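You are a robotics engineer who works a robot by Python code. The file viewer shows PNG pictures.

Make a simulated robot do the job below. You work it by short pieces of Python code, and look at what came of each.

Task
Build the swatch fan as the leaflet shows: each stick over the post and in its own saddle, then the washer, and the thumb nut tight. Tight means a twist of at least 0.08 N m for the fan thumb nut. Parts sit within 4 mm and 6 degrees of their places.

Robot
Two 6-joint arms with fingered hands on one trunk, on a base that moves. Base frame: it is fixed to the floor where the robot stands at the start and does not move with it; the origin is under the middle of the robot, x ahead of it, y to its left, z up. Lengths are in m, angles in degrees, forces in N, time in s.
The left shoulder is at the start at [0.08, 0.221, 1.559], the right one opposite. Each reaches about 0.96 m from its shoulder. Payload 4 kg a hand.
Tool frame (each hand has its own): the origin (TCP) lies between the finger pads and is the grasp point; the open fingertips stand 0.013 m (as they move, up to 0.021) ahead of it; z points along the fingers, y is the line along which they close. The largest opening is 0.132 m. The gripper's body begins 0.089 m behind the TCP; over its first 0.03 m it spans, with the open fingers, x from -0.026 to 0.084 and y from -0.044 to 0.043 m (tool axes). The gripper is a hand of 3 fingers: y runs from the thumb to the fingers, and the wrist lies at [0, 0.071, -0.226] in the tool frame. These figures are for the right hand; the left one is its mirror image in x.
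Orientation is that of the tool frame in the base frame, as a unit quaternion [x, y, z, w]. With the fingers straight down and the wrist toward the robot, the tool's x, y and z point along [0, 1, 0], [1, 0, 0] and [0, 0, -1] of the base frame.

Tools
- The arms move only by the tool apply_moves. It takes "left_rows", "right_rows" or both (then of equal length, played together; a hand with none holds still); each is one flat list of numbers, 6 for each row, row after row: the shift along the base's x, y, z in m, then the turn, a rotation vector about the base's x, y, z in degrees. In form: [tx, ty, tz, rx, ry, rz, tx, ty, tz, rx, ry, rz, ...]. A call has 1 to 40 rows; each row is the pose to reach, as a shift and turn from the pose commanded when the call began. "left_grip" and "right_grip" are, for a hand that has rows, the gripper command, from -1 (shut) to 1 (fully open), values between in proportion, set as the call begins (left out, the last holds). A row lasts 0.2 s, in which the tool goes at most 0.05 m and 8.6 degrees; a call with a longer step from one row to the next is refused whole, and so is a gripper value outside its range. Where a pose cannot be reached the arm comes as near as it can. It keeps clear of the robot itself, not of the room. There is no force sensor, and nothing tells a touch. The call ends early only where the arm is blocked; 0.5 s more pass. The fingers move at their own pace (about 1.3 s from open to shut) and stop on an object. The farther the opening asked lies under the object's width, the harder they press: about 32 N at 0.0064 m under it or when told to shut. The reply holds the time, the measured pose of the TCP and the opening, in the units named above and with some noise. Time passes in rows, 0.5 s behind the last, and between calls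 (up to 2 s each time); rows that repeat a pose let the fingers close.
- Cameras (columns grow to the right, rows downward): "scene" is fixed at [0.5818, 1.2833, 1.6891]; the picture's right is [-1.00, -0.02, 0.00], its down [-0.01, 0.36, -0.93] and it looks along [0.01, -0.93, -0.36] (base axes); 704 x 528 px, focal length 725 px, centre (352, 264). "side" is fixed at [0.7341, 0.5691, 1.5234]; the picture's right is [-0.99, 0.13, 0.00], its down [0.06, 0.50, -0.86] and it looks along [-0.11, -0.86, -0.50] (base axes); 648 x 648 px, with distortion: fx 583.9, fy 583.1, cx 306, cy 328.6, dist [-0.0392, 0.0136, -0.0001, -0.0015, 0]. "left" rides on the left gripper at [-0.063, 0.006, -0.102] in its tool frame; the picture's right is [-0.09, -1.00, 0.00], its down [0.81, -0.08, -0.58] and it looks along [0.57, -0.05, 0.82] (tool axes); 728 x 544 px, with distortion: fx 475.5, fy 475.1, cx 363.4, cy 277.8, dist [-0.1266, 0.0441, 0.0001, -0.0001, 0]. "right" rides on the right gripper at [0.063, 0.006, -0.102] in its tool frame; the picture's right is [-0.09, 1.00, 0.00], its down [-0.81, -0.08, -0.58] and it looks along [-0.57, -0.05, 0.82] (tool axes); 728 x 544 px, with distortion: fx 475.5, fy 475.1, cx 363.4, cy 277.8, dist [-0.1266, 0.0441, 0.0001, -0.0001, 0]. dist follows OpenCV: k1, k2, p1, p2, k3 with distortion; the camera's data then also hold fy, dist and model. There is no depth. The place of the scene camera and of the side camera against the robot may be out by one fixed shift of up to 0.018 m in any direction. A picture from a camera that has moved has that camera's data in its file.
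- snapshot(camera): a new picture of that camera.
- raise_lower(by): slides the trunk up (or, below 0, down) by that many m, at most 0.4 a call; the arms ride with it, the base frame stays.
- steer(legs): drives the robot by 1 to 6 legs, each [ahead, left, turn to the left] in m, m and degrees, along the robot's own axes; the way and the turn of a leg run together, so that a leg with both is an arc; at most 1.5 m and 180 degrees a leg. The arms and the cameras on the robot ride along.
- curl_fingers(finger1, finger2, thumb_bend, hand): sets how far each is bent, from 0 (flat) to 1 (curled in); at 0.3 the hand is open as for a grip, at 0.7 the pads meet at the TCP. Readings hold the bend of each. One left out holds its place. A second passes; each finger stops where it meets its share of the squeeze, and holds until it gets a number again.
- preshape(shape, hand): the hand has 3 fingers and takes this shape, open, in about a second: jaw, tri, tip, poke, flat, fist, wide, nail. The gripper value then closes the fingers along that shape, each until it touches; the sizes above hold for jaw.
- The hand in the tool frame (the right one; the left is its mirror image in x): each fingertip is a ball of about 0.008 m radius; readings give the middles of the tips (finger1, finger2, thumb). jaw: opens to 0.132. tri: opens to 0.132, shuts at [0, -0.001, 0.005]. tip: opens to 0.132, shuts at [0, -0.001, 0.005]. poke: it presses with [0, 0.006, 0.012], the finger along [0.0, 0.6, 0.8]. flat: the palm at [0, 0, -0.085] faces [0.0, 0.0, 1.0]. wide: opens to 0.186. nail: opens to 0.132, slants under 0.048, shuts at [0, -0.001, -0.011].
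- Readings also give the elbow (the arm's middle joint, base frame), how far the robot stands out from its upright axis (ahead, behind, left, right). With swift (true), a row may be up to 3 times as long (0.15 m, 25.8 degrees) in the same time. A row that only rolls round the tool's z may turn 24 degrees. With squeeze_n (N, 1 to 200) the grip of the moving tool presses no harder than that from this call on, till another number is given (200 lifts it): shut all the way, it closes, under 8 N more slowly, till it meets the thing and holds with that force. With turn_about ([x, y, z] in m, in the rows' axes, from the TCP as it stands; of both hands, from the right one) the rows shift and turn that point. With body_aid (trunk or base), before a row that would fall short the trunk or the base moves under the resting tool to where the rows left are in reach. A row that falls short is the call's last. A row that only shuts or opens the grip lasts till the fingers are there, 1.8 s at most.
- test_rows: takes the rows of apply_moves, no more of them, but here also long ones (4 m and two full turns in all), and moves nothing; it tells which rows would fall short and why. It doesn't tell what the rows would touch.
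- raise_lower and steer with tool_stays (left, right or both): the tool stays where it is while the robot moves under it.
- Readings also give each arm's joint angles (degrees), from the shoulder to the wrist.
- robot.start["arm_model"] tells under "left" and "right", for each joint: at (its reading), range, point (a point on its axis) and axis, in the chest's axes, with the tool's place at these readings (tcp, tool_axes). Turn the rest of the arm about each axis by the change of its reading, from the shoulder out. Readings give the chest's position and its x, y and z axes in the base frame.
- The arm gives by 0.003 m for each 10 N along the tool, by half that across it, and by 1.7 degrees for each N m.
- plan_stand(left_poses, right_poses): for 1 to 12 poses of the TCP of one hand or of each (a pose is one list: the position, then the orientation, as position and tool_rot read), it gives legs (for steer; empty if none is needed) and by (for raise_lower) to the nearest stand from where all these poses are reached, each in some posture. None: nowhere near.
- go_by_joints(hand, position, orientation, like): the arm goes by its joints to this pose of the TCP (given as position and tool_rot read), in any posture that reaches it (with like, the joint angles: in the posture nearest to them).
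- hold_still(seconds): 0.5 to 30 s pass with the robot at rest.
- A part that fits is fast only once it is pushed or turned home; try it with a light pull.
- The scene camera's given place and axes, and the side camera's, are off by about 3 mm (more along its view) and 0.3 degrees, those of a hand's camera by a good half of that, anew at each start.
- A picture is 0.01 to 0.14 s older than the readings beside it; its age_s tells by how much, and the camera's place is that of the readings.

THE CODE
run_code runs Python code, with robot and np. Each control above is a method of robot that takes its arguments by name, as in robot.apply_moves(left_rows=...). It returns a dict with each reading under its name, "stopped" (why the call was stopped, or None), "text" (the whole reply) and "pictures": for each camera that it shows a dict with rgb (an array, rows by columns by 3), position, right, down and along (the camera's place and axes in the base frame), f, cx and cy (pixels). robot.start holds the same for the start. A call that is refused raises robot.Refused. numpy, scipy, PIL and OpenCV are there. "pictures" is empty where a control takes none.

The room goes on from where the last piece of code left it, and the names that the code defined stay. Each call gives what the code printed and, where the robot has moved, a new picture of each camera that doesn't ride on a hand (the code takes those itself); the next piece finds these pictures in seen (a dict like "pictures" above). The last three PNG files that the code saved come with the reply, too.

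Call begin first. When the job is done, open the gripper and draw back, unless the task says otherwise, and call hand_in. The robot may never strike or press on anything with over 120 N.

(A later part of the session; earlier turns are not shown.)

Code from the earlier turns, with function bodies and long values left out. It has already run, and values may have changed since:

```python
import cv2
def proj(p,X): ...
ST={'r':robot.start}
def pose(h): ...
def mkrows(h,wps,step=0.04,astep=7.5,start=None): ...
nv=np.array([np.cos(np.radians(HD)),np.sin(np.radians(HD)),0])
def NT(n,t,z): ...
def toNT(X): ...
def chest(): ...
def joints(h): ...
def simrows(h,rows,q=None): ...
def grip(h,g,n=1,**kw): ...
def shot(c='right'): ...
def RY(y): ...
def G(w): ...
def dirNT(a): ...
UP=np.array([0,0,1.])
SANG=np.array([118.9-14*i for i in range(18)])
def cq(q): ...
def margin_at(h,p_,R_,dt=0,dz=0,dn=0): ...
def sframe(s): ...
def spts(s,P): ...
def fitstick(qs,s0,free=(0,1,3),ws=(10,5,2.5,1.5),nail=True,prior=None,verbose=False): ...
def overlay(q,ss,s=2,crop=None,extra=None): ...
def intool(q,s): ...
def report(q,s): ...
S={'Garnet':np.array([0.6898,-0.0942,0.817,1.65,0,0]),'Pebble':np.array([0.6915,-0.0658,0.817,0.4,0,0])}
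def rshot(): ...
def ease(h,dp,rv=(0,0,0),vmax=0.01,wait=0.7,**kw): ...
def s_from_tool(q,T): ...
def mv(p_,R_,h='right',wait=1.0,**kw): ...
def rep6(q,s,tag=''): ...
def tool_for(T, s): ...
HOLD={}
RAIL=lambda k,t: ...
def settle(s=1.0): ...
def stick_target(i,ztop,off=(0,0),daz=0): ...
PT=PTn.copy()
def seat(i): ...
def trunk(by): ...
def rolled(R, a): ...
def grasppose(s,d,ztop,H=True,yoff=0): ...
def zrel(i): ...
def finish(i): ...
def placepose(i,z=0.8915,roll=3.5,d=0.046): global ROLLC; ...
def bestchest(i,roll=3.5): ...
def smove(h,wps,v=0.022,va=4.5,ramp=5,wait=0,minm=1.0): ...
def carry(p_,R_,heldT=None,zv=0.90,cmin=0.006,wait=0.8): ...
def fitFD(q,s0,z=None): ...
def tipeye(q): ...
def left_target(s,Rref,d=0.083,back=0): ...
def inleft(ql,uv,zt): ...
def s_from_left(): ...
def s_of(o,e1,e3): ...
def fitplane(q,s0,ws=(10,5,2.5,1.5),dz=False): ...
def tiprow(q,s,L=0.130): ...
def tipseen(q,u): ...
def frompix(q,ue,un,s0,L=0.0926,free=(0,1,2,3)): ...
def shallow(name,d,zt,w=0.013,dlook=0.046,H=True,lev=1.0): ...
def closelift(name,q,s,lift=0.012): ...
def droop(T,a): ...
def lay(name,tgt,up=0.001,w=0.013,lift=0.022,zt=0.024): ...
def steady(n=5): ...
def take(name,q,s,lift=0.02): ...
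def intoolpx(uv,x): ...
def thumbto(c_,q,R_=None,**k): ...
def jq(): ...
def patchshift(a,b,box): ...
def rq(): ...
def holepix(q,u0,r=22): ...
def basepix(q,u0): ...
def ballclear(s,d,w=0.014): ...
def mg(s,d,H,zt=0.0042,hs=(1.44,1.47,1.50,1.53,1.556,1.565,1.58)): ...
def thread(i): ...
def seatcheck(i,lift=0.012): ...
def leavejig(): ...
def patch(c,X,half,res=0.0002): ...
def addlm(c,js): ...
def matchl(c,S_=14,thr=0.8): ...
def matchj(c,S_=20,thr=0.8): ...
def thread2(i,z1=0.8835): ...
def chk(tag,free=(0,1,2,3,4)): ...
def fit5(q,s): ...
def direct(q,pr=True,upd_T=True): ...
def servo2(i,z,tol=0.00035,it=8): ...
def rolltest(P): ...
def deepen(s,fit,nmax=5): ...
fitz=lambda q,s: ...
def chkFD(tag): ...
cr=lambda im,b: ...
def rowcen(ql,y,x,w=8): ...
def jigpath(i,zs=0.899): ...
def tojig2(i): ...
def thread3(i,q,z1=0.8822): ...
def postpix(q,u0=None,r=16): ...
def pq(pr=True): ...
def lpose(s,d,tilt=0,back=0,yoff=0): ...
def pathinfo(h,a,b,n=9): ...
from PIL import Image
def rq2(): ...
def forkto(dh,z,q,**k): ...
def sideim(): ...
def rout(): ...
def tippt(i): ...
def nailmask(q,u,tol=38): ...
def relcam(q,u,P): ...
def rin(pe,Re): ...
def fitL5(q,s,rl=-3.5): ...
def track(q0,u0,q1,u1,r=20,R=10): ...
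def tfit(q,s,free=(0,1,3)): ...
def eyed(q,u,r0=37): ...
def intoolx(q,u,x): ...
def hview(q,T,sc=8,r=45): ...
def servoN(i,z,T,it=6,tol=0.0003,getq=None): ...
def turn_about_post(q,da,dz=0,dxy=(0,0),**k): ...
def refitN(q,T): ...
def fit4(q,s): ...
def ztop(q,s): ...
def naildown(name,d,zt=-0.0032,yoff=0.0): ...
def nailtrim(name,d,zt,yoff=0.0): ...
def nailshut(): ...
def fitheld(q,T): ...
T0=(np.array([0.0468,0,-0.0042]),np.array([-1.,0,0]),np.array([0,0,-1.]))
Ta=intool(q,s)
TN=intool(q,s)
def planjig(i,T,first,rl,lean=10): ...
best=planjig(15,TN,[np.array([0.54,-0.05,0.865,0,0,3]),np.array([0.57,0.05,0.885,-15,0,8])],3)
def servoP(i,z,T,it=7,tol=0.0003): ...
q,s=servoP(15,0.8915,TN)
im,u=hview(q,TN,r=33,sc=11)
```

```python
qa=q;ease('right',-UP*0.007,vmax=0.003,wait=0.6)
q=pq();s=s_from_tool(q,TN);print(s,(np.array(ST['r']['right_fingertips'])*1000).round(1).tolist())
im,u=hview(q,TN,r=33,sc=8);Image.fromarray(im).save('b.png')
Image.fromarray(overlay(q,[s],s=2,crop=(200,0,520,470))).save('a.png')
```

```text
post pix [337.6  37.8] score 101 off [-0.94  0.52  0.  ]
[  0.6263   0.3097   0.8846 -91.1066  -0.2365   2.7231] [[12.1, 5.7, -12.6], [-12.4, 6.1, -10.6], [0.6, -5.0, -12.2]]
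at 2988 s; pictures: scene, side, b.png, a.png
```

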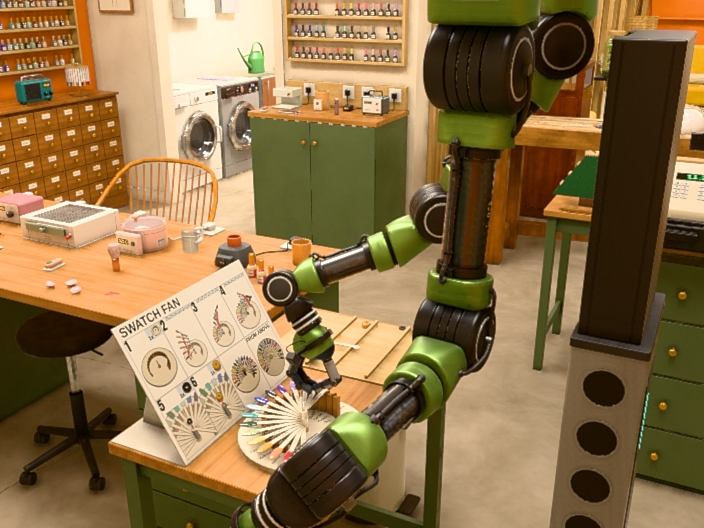

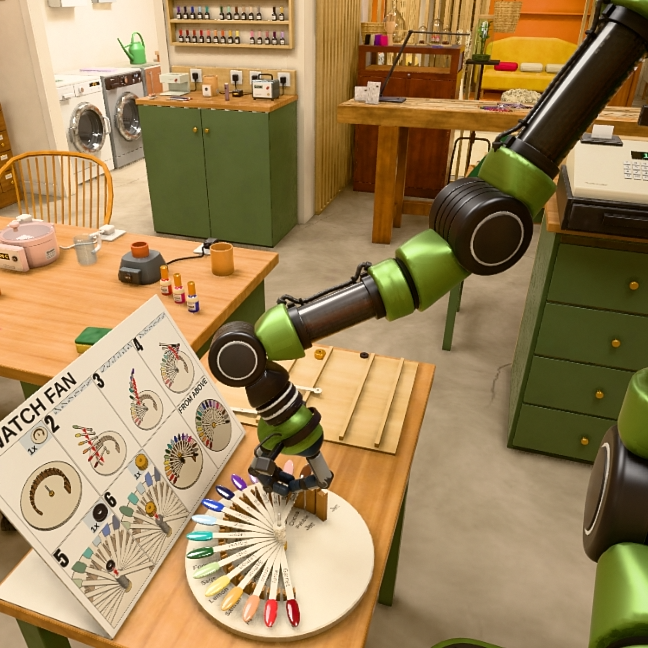

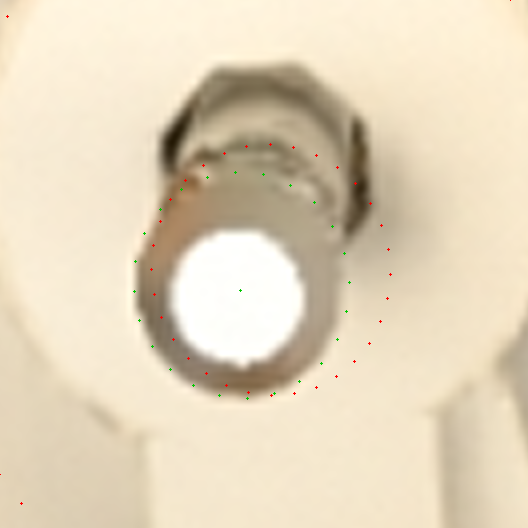

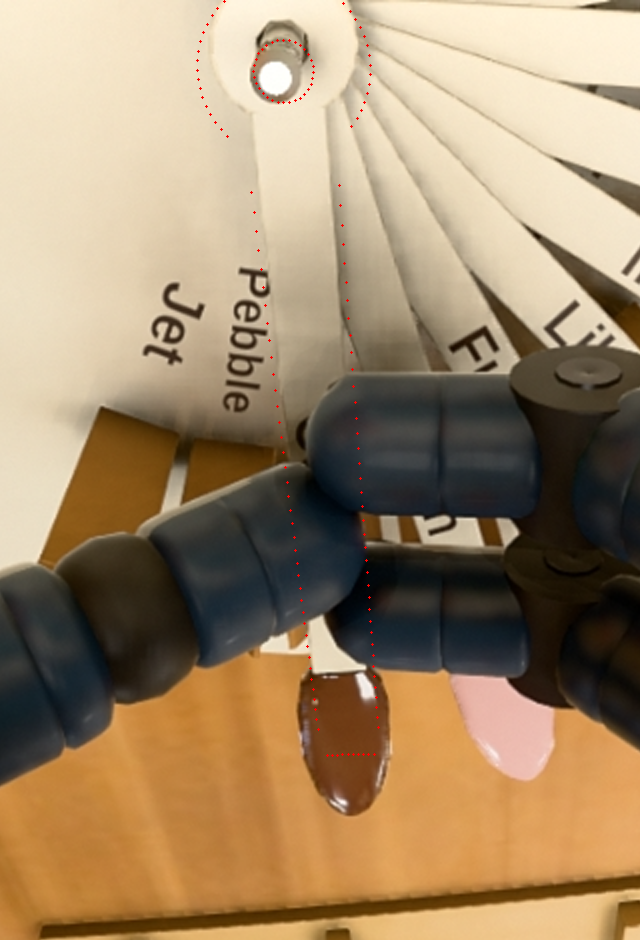

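```python
def seatcheck2(i,lift=0.012):
    ease('right',(0,0,lift),wait=0);grip('right',G(0.035),n=4,squeeze_n=20);settle(0.5);HOLD.clear()
    q=pq()
    Image.fromarray(overlay(q,[stick_target(j,seat(j)+0.0024) for j in(i-1,i)],s=2,extra=[PT],crop=(150,0,600,450))).save('a.png')
    for j in(i-1,i):
        s,inf=fitstick(q,stick_target(j,seat(j)+0.0024),free=(0,1,2,3,4),ws=(6,3,1.5));print(j,s.round(4),stick_target(j,seat(j)+0.0024)[:4],inf)
    Image.fromarray(cv2.resize(shot('side')['rgb'][440:560,220:340],None,fx=8,fy=8,interpolation=cv2.INTER_CUBIC)).save('b.png')
    return q
ease('right',UP*0.008+dirNT(SANG[15]+180)*0.008,wait=0);q=seatcheck2(15,0.004)
```

```text
post pix [347.5  67.2] score 90 off [-0.78 -0.1   0.  ]
14 [  0.6257   0.3097   0.8651 -76.321   -1.0938   0.    ] [  0.6256   0.3096   0.8623 -77.1   ] {'n': [27, 24, 60, 7], 'med': [-0.04, 0.19, 0.02, -0.0], 'mad': 0.25}
15 [  0.6257   0.3096   0.8645 -91.3063   0.7853   0.    ] [  0.6256   0.3096   0.8647 -91.1   ] {'n': [31, 26, 75, 10], 'med': [-0.0, 0.31, 0.01, 0.02], 'mad': 0.23}
at 2992 s; pictures: scene, side, a.png, b.png
```

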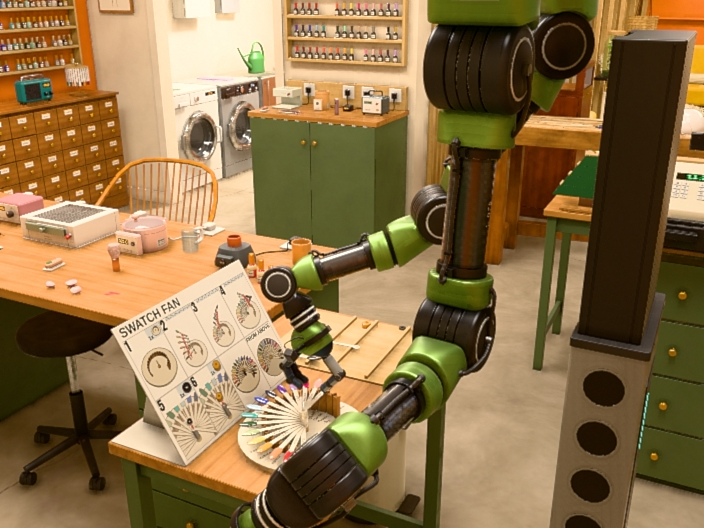

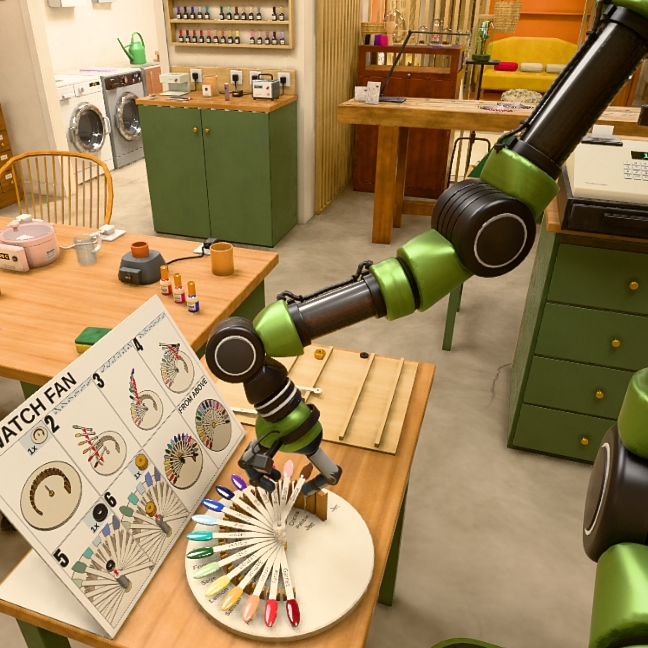

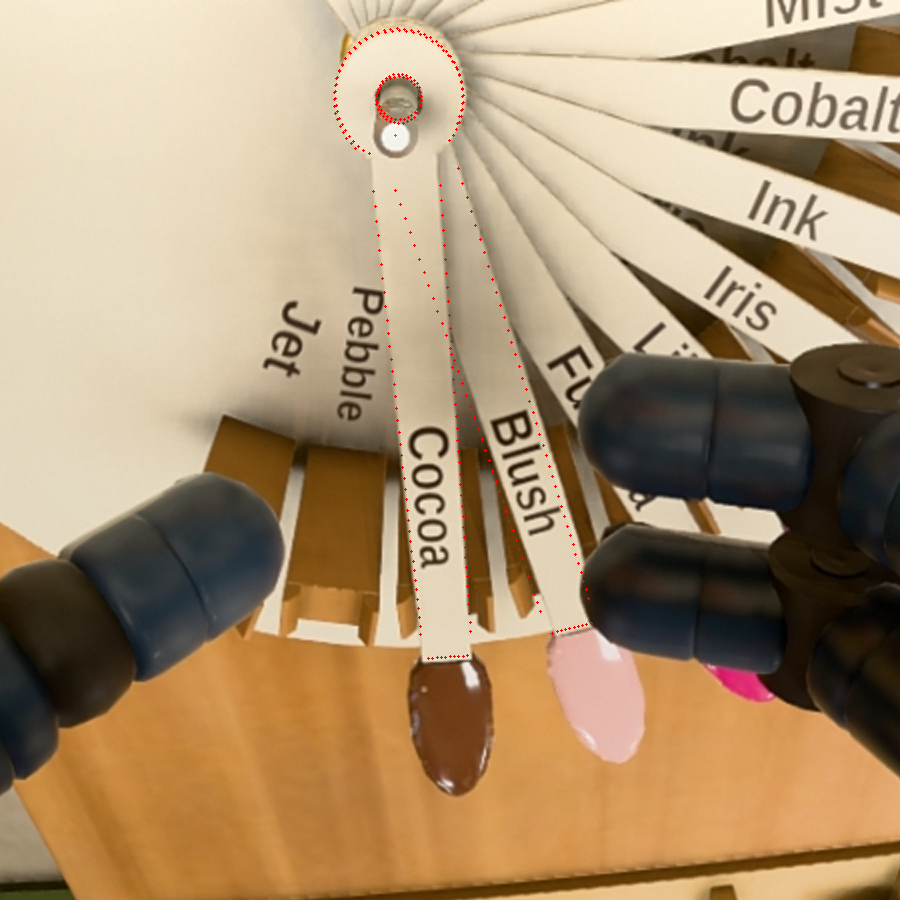

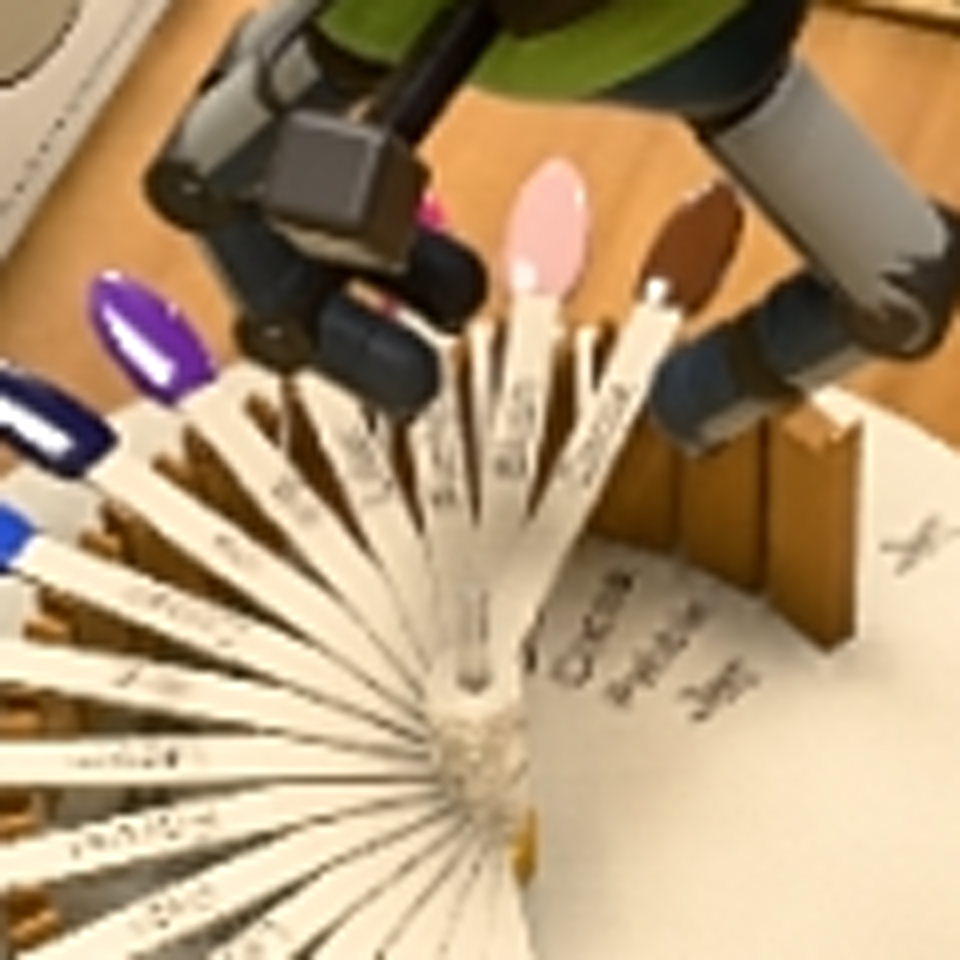

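```python
grip('right',G(0.010),n=4,squeeze_n=20)
p0,R0=pose('right');ph,Rh=grasppose(S['Pebble'],0.047,0.035)
wps=[(NT(0.66,0.20,0.90),rolled(RY(10),8)),(NT(0.70,0.08,0.885),rolled(RY(50),8)),(np.r_[ph[:2],0.865],Rh)]
print(simrows('right',mkrows('right',wps,0.02,4,start=(p0,R0)))[0])
smove('right',wps,v=0.03,va=6,wait=0.2)
trunk(1.535-chest()[0][2])
mv(ph,Rh,wait=0.6)
q=rshot();s,i=fitstick(q,S['Pebble'],free=(0,1,3),ws=(12,6,3));s5,i=fit5(q,s);print(s,s5,i);report(q,s);print(joints('right'));S['Pebble']=s
Image.fromarray(overlay(q,[s],s=1.6,extra=[NT(RAIL(k,t_),t_,0.8158) for k in(2,3) for t_ in np.arange(-0.13,0.0,0.005)])).save('a.png')
```

```text
4.378594593396855
chest [0.1766 0.2204 1.5346] [ 0.7339 -0.0653  0.864 ] [ -0.8  17.1   0.   63.  -40.2 -81.6 -84.7]
[ 0.6927 -0.0678  0.8191  2.8377  0.      0.    ] [ 0.6925 -0.0676  0.8213  2.7449 -1.2448  0.    ] {'n': [29, 32, 78, 10], 'med': [-0.03, 0.18, 0.05, -0.01], 'mad': 0.12}
hole in tool mm [44.3 -1.7 36.3] mid y,z [-0.77 36.26] yaw 1.2 pitch 0.06
[ -1.1  18.1   0.   59.8 -40.8 -80.3 -82.7]
at 3002 s; pictures: scene, side, a.png
```

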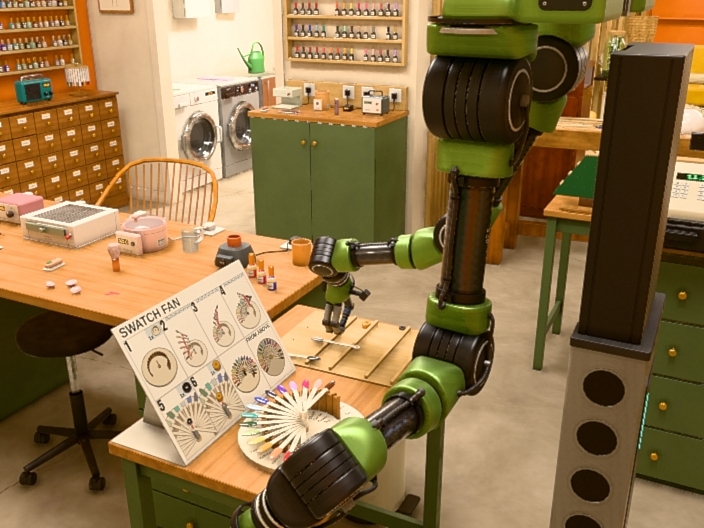

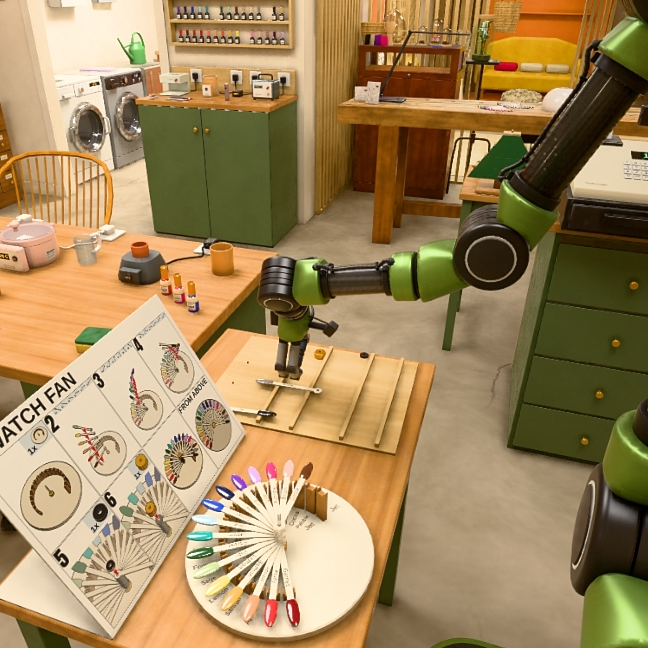

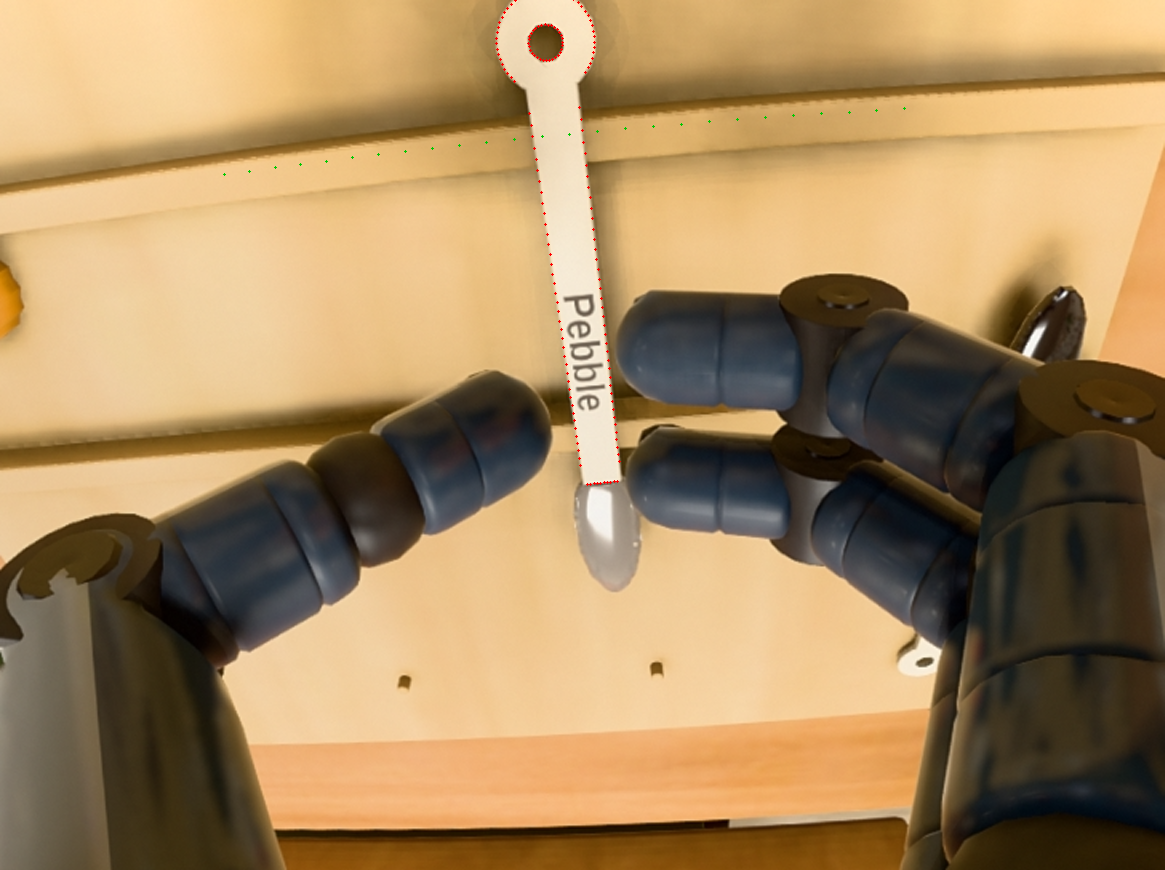

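```python
q,s=naildown('Pebble',0.044,zt=-0.004)
q,s=nailtrim('Pebble',0.044,-0.004)
assert -0.0049<ztop(q,s)<-0.0031
q2=nailshut()
```

```text
0.8181 0.25 [35, 32, 78, 10] hole in tool mm [44.1 -0.   8. ] mid y,z [0.15 8.14] yaw 0.21 pitch -0.15
0.8188 0.25 [36, 32, 78, 10] hole in tool mm [43.8 -0.1  1.6] mid y,z [-0.26  1.46] yaw -0.22 pitch 0.13
0.8181 tcp 0.8132 0.26 [36, 30, 78, 0] hole in tool mm [44.3  0.5 -4.7] mid y,z [ 0.33 -4.81] yaw -0.24 pitch 0.11
0.8171 tcp 0.8132 0.27 [36, 28, 78, 10] hole in tool mm [44.2  0.4 -3.8] mid y,z [ 0.28 -3.85] yaw -0.21 pitch 0.12
[[12.3, 9.0, -9.6], [-11.8, 9.3, -10.2], [0.1, -8.1, -12.5]]
[[11.8, 8.4, -10.6], [-11.9, 8.6, -9.7], [0.0, -9.5, -10.7]]
at 3013 s; pictures: scene, side, a.png
```

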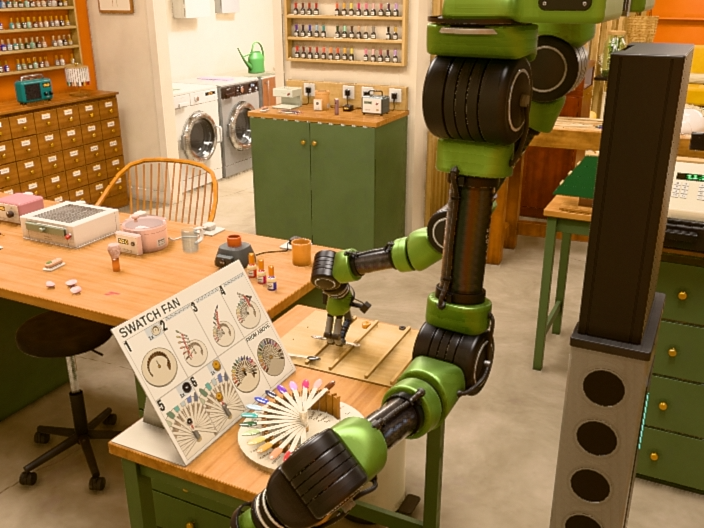

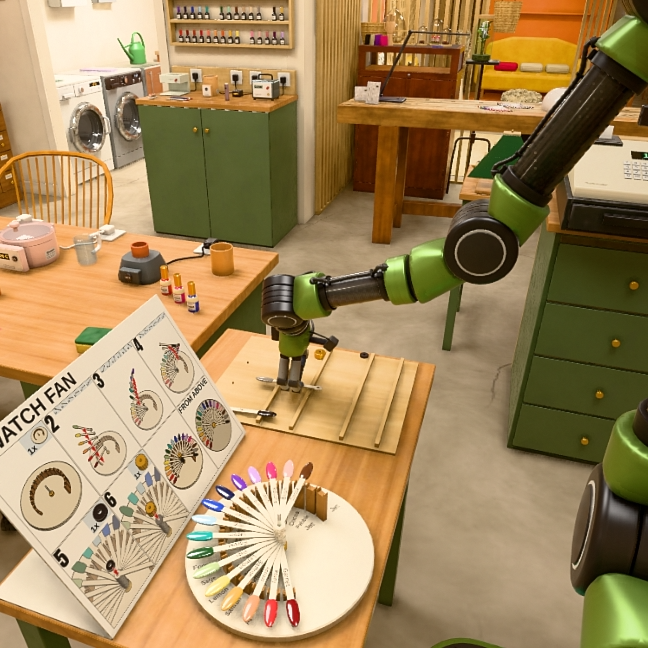

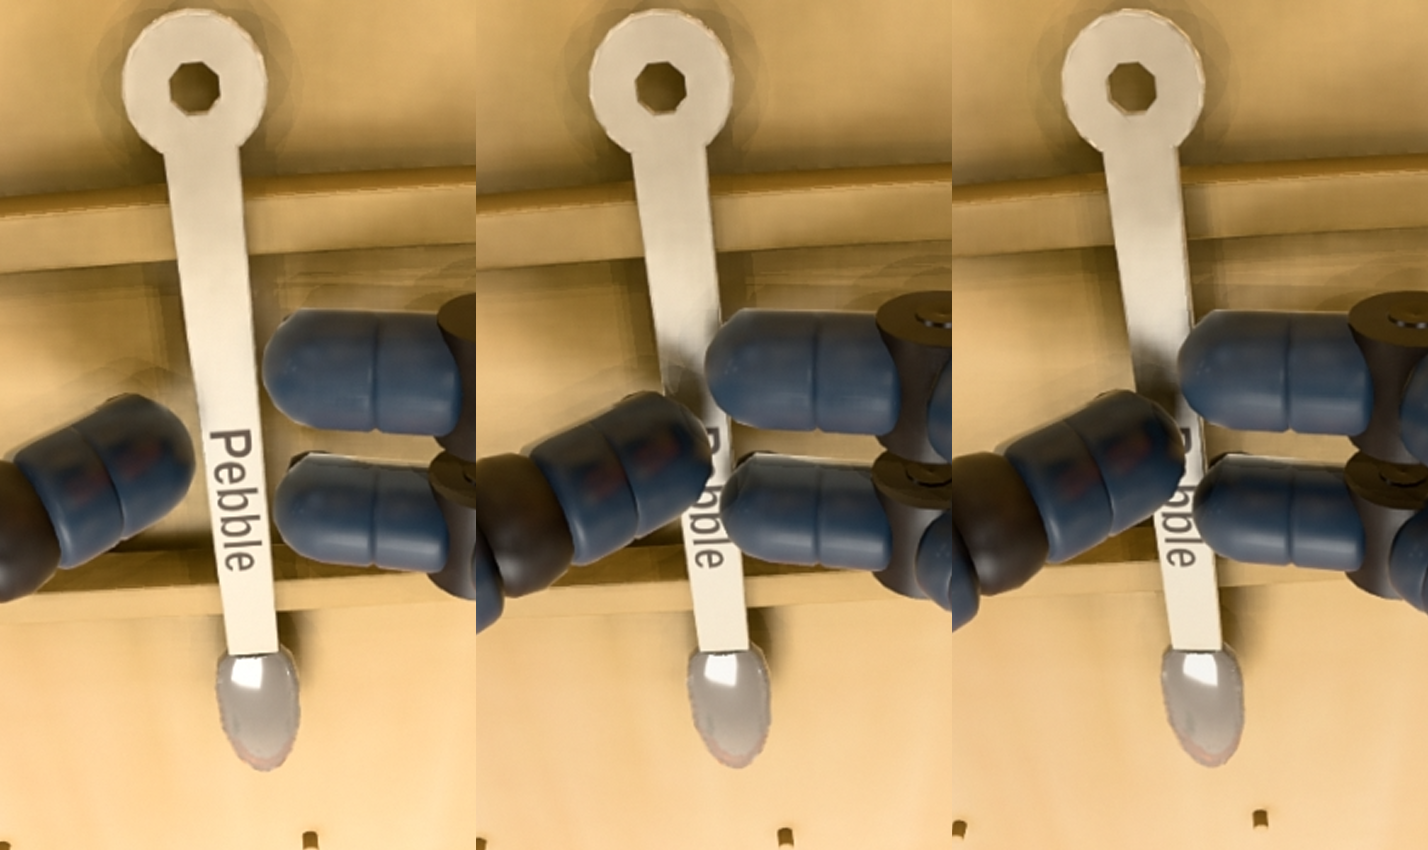

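```python
T0=(np.array([0.0442,0,-0.004]),np.array([-1.,0,0]),np.array([0,0,-1.]))
q=rshot();s,i=fitheld(q,T0);Ta=intool(q,s);qa=q
settle(2.5);q=rshot();s,i=fitheld(q,Ta);print(patchshift(qa,q,(360,370,405,400)),patchshift(qa,q,(315,30,360,75)))
ease('right',UP*0.012,wait=0.3);trunk(1.556-chest()[0][2])
q=rshot();s,i=fitheld(q,Ta);print(patchshift(qa,q,(360,370,405,400)),patchshift(qa,q,(315,30,360,75)))
TN=intool(q,s);HOLD.clear();HOLD.update(name='Pebble',T=TN)
for h in(1.556,1.565,1.575):
    dz=h-chest()[0][2];print(h,[round(float(margin_at('right',*tool_for(TN,np.array(x)),dz=dz)[0])) for x in([0.69,-0.06,0.845,0,0,3],[0.68,0.03,0.875,-20,0,8],[0.66,0.17,0.897,-58,0,13],np.r_[stick_target(16,0.899)[:5],3],np.r_[stick_target(16,0.87)[:5],3])])
```

```text
mad 0.24 n [28, 32, 45, 10] t 3012.9 w 0.0003 hole [44.4 -1.1 -4.3] mid [-1.2 -3.7] yaw -0.1 pitch -0.8 roll 5.3 [ 8.4  8.6 -9.5]
mad 0.17 n [32, 32, 46, 10] t 3015.4 w 0.0003 hole [44.4 -0.5 -4.5] mid [-0.7 -3.9] yaw -0.2 pitch -0.8 roll 0.7 [ 8.2  8.7 -8.1]
(np.float64(0.88), np.float64(0.13)) (np.float64(2.97), np.float64(-0.31))
chest [0.1775 0.2198 1.5513] [ 0.7373 -0.0644  0.8327] [ -0.8  21.2   0.   48.1 -41.9 -72.7 -78.2]
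mad 0.22 n [32, 32, 47, 10] t 3018.6 w 0.0003 hole [44.3 -0.5 -4.5] mid [-0.6 -3.8] yaw -0.1 pitch -0.8 roll 0.8 [ 8.2  8.7 -8.1]
(np.float64(-0.6), np.float64(0.21)) (np.float64(2.98), np.float64(-0.03))
1.556 [38, 22, 5, 7, 13]
1.565 [34, 24, 6, 9, 15]
1.575 [30, 26, 8, 11, 17]
at 3019 s; pictures: scene, side
```

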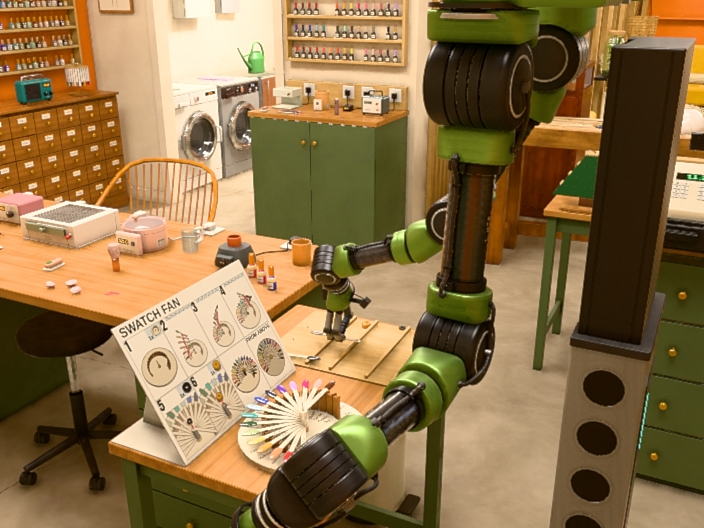

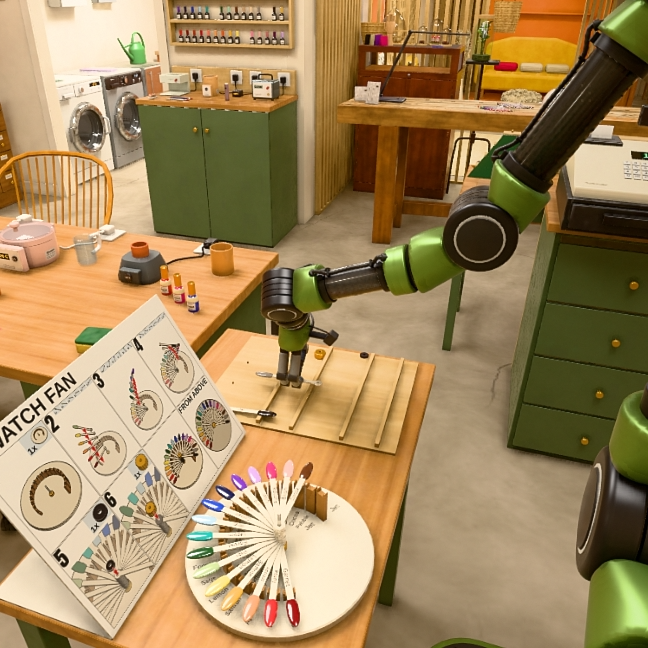

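```python
ease('right',UP*0.008-nv*0.015,wait=0.2);trunk(1.576-chest()[0][2])
q=rshot();s,i=fitheld(q,TN);TN=intool(q,s);HOLD['T']=TN
def planjig(i,T,first,rl,lean=10):
    best=None;e=stick_target(i,0.899);e[5]=rl
    for n1,t1 in((0.64,0.16),(0.66,0.17),(0.68,0.18)):
        W_=first+[np.array([n1,t1,0.897,SANG[i]*0.6,0,rl+lean]),np.array([0.63,0.27,0.899,SANG[i]*0.9,0,rl+lean*0.6]),e]
        wps=[tool_for(T,x) for x in W_];m=simrows('right',mkrows('right',wps,0.02,4,start=pose('right')))[0];print(n1,t1,round(m,1),end=' | ')
        if best is None or m>best[0]: best=(m,wps)
    return best
best=planjig(16,TN,[np.array([0.67,0.02,0.86,-15,0,4]),np.array([0.66,0.09,0.885,-35,0,8])],1)
assert best[0]>3
smove('right',best[1],v=0.022,va=4.5,wait=0.8)
q=pq();print(joints('right'));s,i=fitheld(q,TN)
Image.fromarray(overlay(q,[s_from_tool(q,TN),stick_target(15,seat(15)+0.0024)],s=1.6,extra=[PT])).save('a.png')
```

```text
chest [0.1773 0.2203 1.578 ] [ 0.7224 -0.0647  0.8405] [ -0.8  20.1   0.   46.4 -42.6 -70.6 -76.2]
mad 0.29 n [29, 31, 45, 10] t 3022.3 w 0.0003 hole [44.3 -0.9 -4.7] mid [-1. -4.] yaw -0.1 pitch -0.9 roll 3.9 [ 8.2  7.5 -9.6]
0.64 0.16 2.5 | 0.66 0.17 3.8 | 0.68 0.18 4.9 | post pix [351.4  46.7] score 59 off [-1.61  0.29  0.  ]
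[ -29.5   23.8    0.    49.8   29.4 -105.4   44.4]
mad 0.37 n [27, 22, 39, 10] t 3029.3 w 0.0003 hole [44.  -0.8 -2.9] mid [-0.9 -2.9] yaw -0.1 pitch -0.1 roll 5.4 [ 8.2  7.5 -9.6]
at 3029 s; pictures: scene, side, a.png
```

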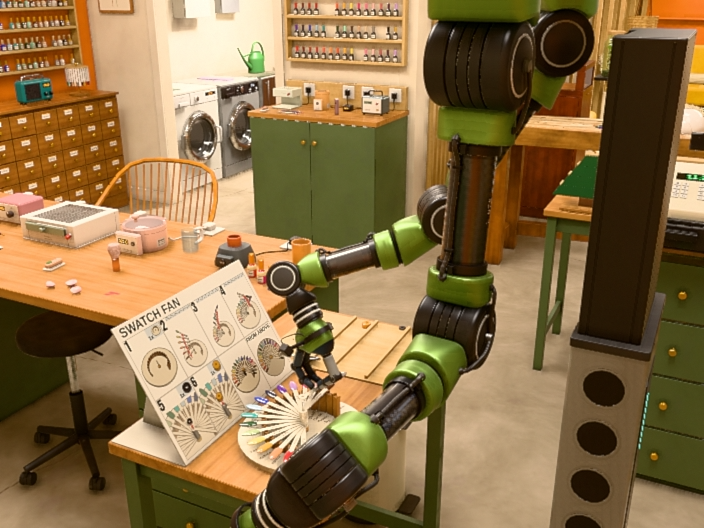

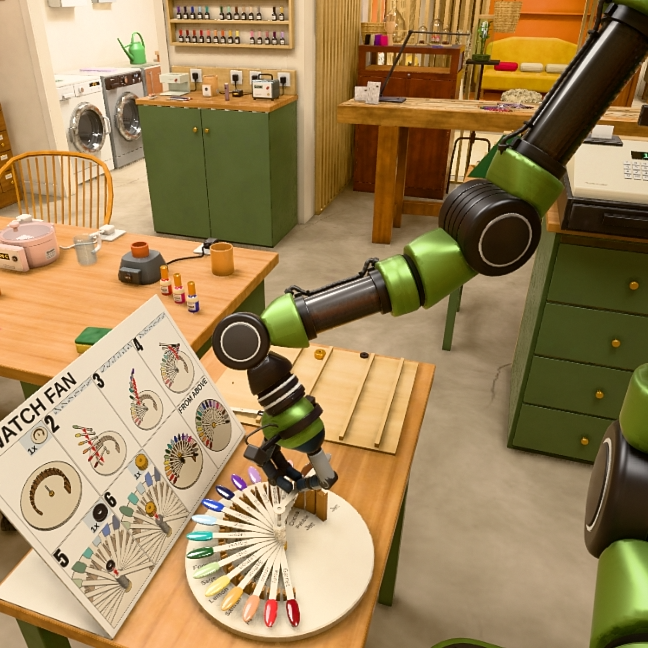

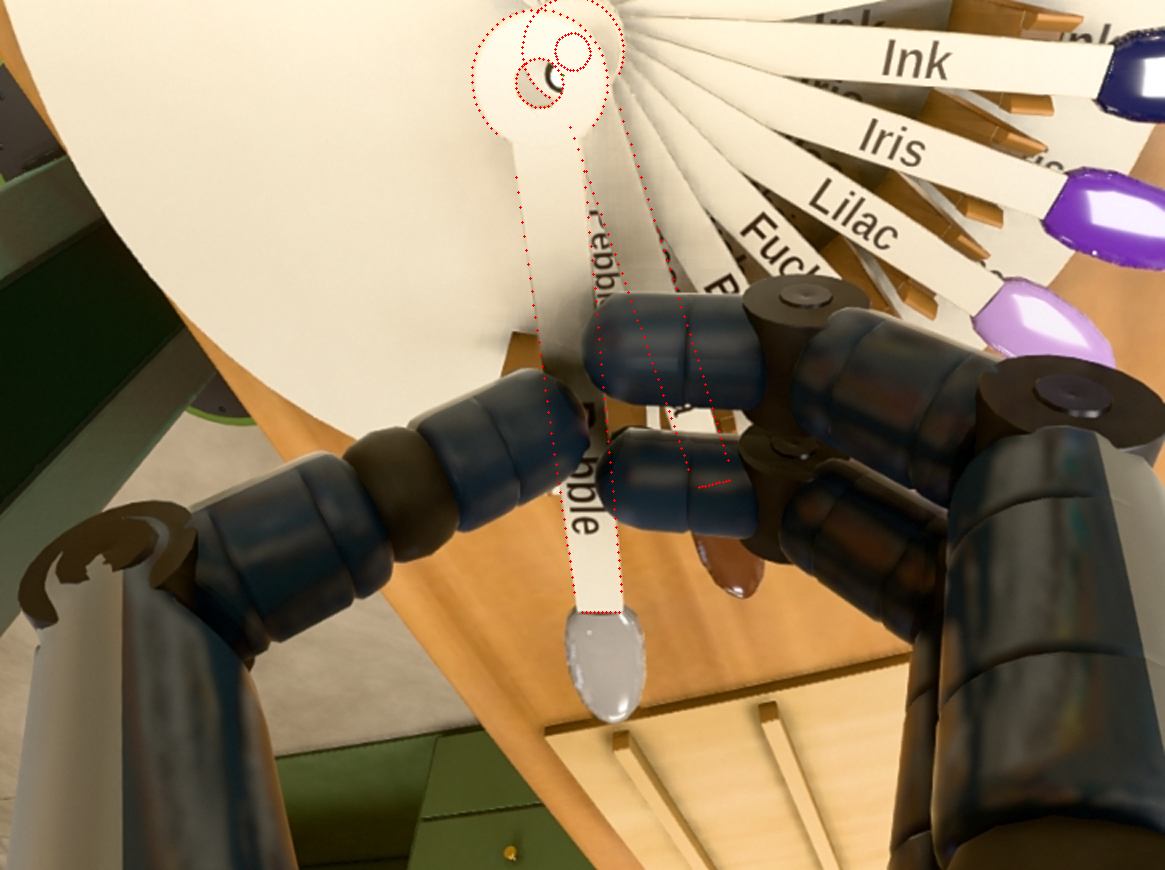

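```python
q,s=servoP(16,0.8925,TN,it=3,tol=0.0005)
def basept(q,T): return proj(q,spts(s_from_tool(q,T),np.array([[0.0926,0]])))[0]
qref=q;ub=basept(q,TN).astype(int);BXb=(ub[0]-22,ub[1]-14,ub[0]+22,ub[1]+16)
def stepP(i,dz,gain=0.6,pr=True,T=None):
    global q,s
    T=T or TN
    t=stick_target(i,s[2]);dp=(NT(*t[:3])-sframe(s)[0])*gain;dp[2]=dz
    ease('right',dp,wait=0.7,vmax=0.003);q=pq(False);s=s_from_tool(q,T)
    e=toNT(PT-sframe(s)[0])*1000;sh=patchshift(qref,q,BXb)
    print('score %.0f err %.2f %.2f ztop %.4f'%(q['ps'],e[0],e[1],s[2]),'base shift',None if sh is None else np.round(sh,1).tolist(),(np.array(ST['r']['right_fingertips'])[:,1]*1000).round(1));return e,sh
ims=[hview(q,TN,r=26,sc=8)[0]]
e,sh=stepP(16,0.8902-s[2]);ims.append(hview(q,TN,r=26,sc=8)[0])
e,sh=stepP(16,(0.8898-s[2])*0.7,gain=0.5);ims.append(hview(q,TN,r=26,sc=8)[0])
Image.fromarray(np.hstack(ims)).save('a.png')
```

```text
score 59 [ 1.02 -1.94 -8.2 ] [-105.3   -0.3    0.7]
   score 90 [-0.04  0.62  1.6 ] [-105.2   -0.2    0.8]
   score 97 [ 0.45  0.13 -0.49] [-105.2   -0.3    0.7]
score 138 err -0.20 0.00 ztop 0.8904 base shift [-0.1, -0.7] [ 9.1  9.  -7.6]
score 158 err -0.45 -0.51 ztop 0.8903 base shift [-0.1, -0.7] [ 9.1  9.  -7.6]
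at 3035 s; pictures: scene, side, a.png
```

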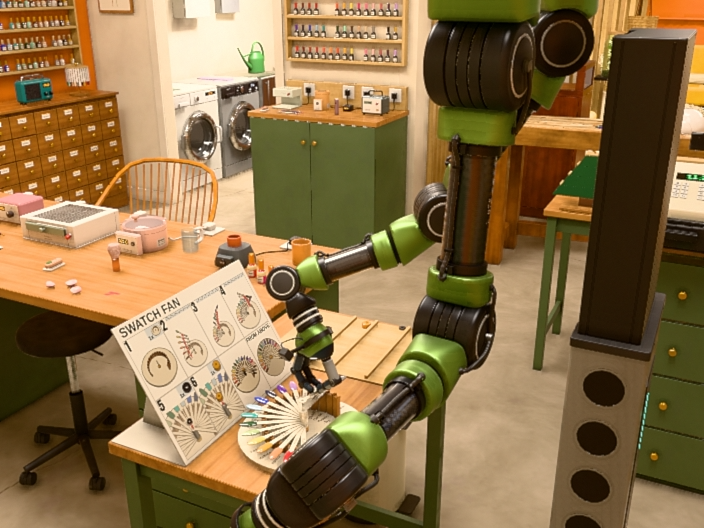

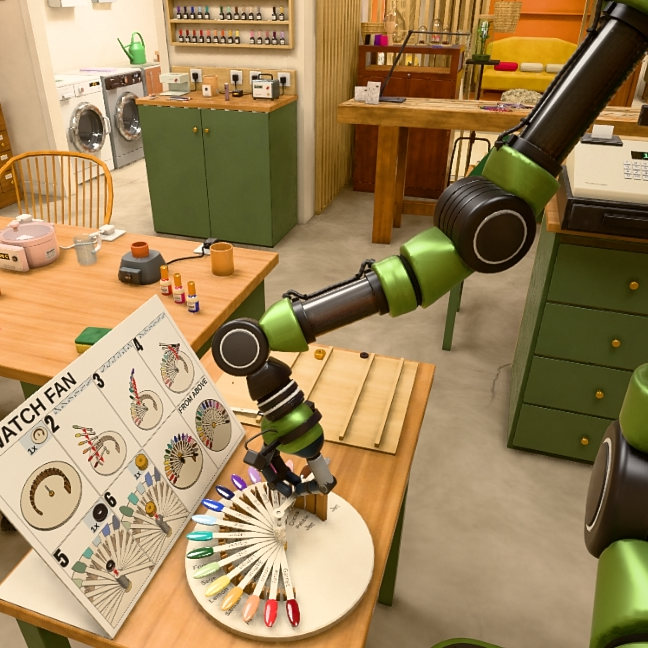

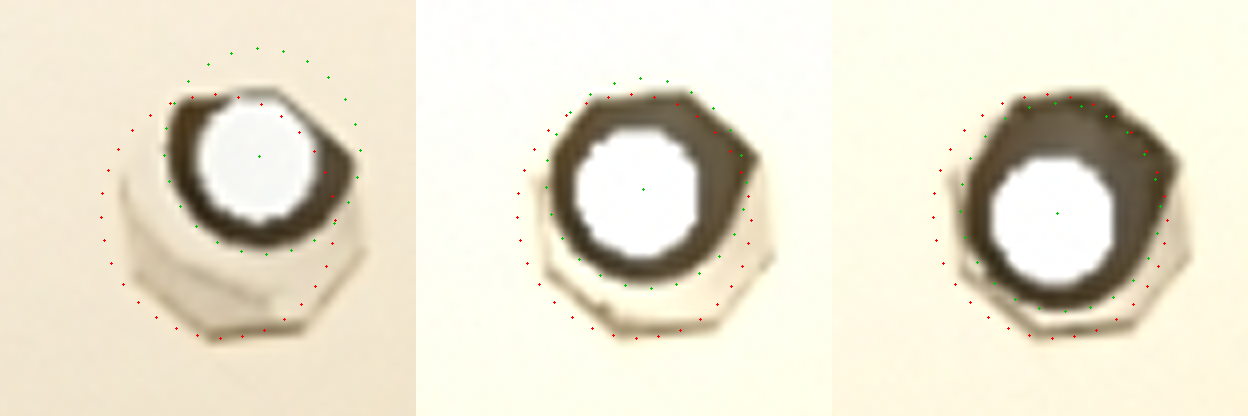

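```python
def retrack(q,T):
    s=s_from_tool(q,T);s1,i=fitstick(q,s,free=(0,1,3),ws=(4,2,1.5));T1=intool(q,s1);return T1,s1,i
def stepP(i,dz,gain=0.6):
    global q,s,TN
    t=stick_target(i,s[2]);dp=(NT(*t[:3])-sframe(s)[0])*gain;dp[2]=dz
    if gain or dz: ease('right',dp,wait=0.7,vmax=0.003)
    q=pq(False);T1,s1,inf=retrack(q,TN);dT=(T1[0]-TN[0])*1000
    if np.abs(dT).max()<1.2 and inf['mad']<0.5: TN=T1
    s=s_from_tool(q,TN);e=toNT(PT-sframe(s)[0])*1000;sh=patchshift(qref,q,BXb)
    print('score %.0f err %.2f %.2f ztop %.4f'%(q['ps'],e[0],e[1],s[2]),'dT',dT[:2].round(2),inf['mad'],'base shift',None if sh is None else np.round(sh,1).tolist(),(np.array(ST['r']['right_fingertips'])[:,1]*1000).round(1))
    ims.append(hview(q,TN,r=26,sc=6)[0]);return e,sh
ims=[];e,sh=stepP(16,0,0)
for k in range(3):
    e,sh=stepP(16,0,0.6)
    if np.hypot(*e[:2])<0.3: break
Image.fromarray(np.hstack(ims)).save('a.png')
```

```text
score 157 err -1.05 -0.30 ztop 0.8903 dT [-0.04  0.63] 0.47 base shift [-0.1, -0.7] [ 9.1  9.  -7.6]
score 142 err -0.00 -0.14 ztop 0.8881 dT [ 0.02 -0.06] 0.52 base shift [-0.1, -0.7] [ 9.1  9.  -7.6]
at 3037 s; pictures: scene, side, a.png
```

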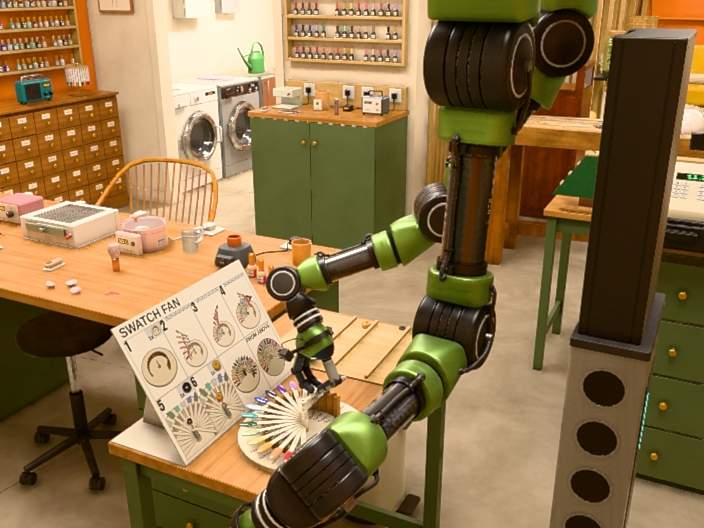

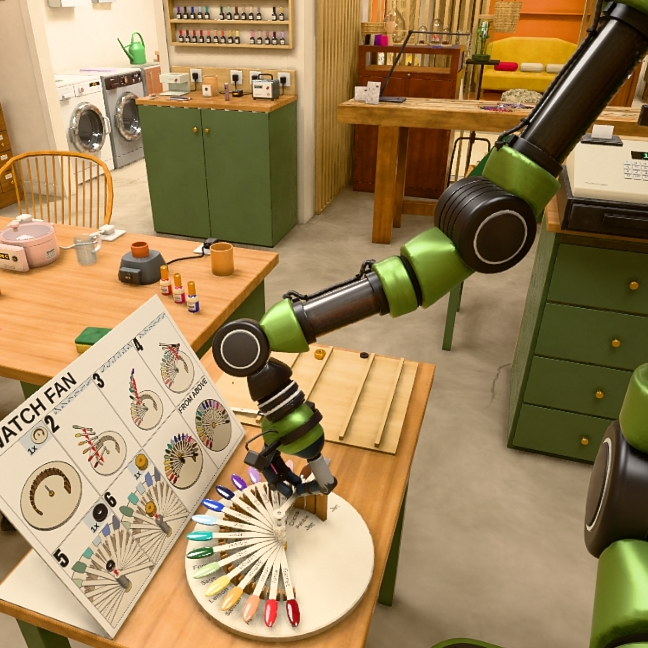

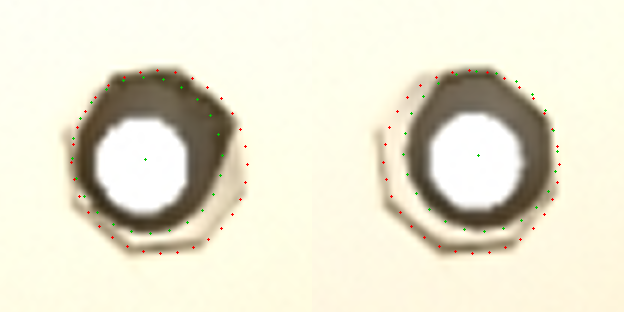

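```python
ims=[]
for k in range(5):
    e,sh=stepP(16,-0.0015 if np.hypot(*e[:2])<0.55 else -0.0002,0.5)
    if sh is None or abs(sh[1]+0.7)>2.0: break
Image.fromarray(np.hstack(ims)).save('b.png');Image.fromarray(overlay(q,[s],s=2,crop=(200,0,520,470))).save('a.png')
```

```text
score 102 err 0.06 0.43 ztop 0.8885 dT [-0.01 -0.03] 0.43 base shift [-0.2, -0.7] [ 9.1  9.  -7.6]
score 90 err 0.07 -0.09 ztop 0.8869 dT [ 0.08 -0.01] 0.52 base shift [-0.2, -0.7] [ 9.1  9.  -7.6]
score 88 err -0.51 -0.04 ztop 0.8850 dT [ 0.03 -0.02] 0.36 base shift [-0.1, -0.7] [ 9.1  9.  -7.6]
score 88 err -0.29 0.22 ztop 0.8831 dT [0.05 0.  ] 0.38 base shift [-0.2, -0.7] [ 9.1  9.  -7.6]
score 91 err 0.35 0.39 ztop 0.8818 dT [-0.48  0.51] 0.42 base shift None [ 5.7  7.  -3.9]
at 3044 s; pictures: scene, side, b.png, a.png
```

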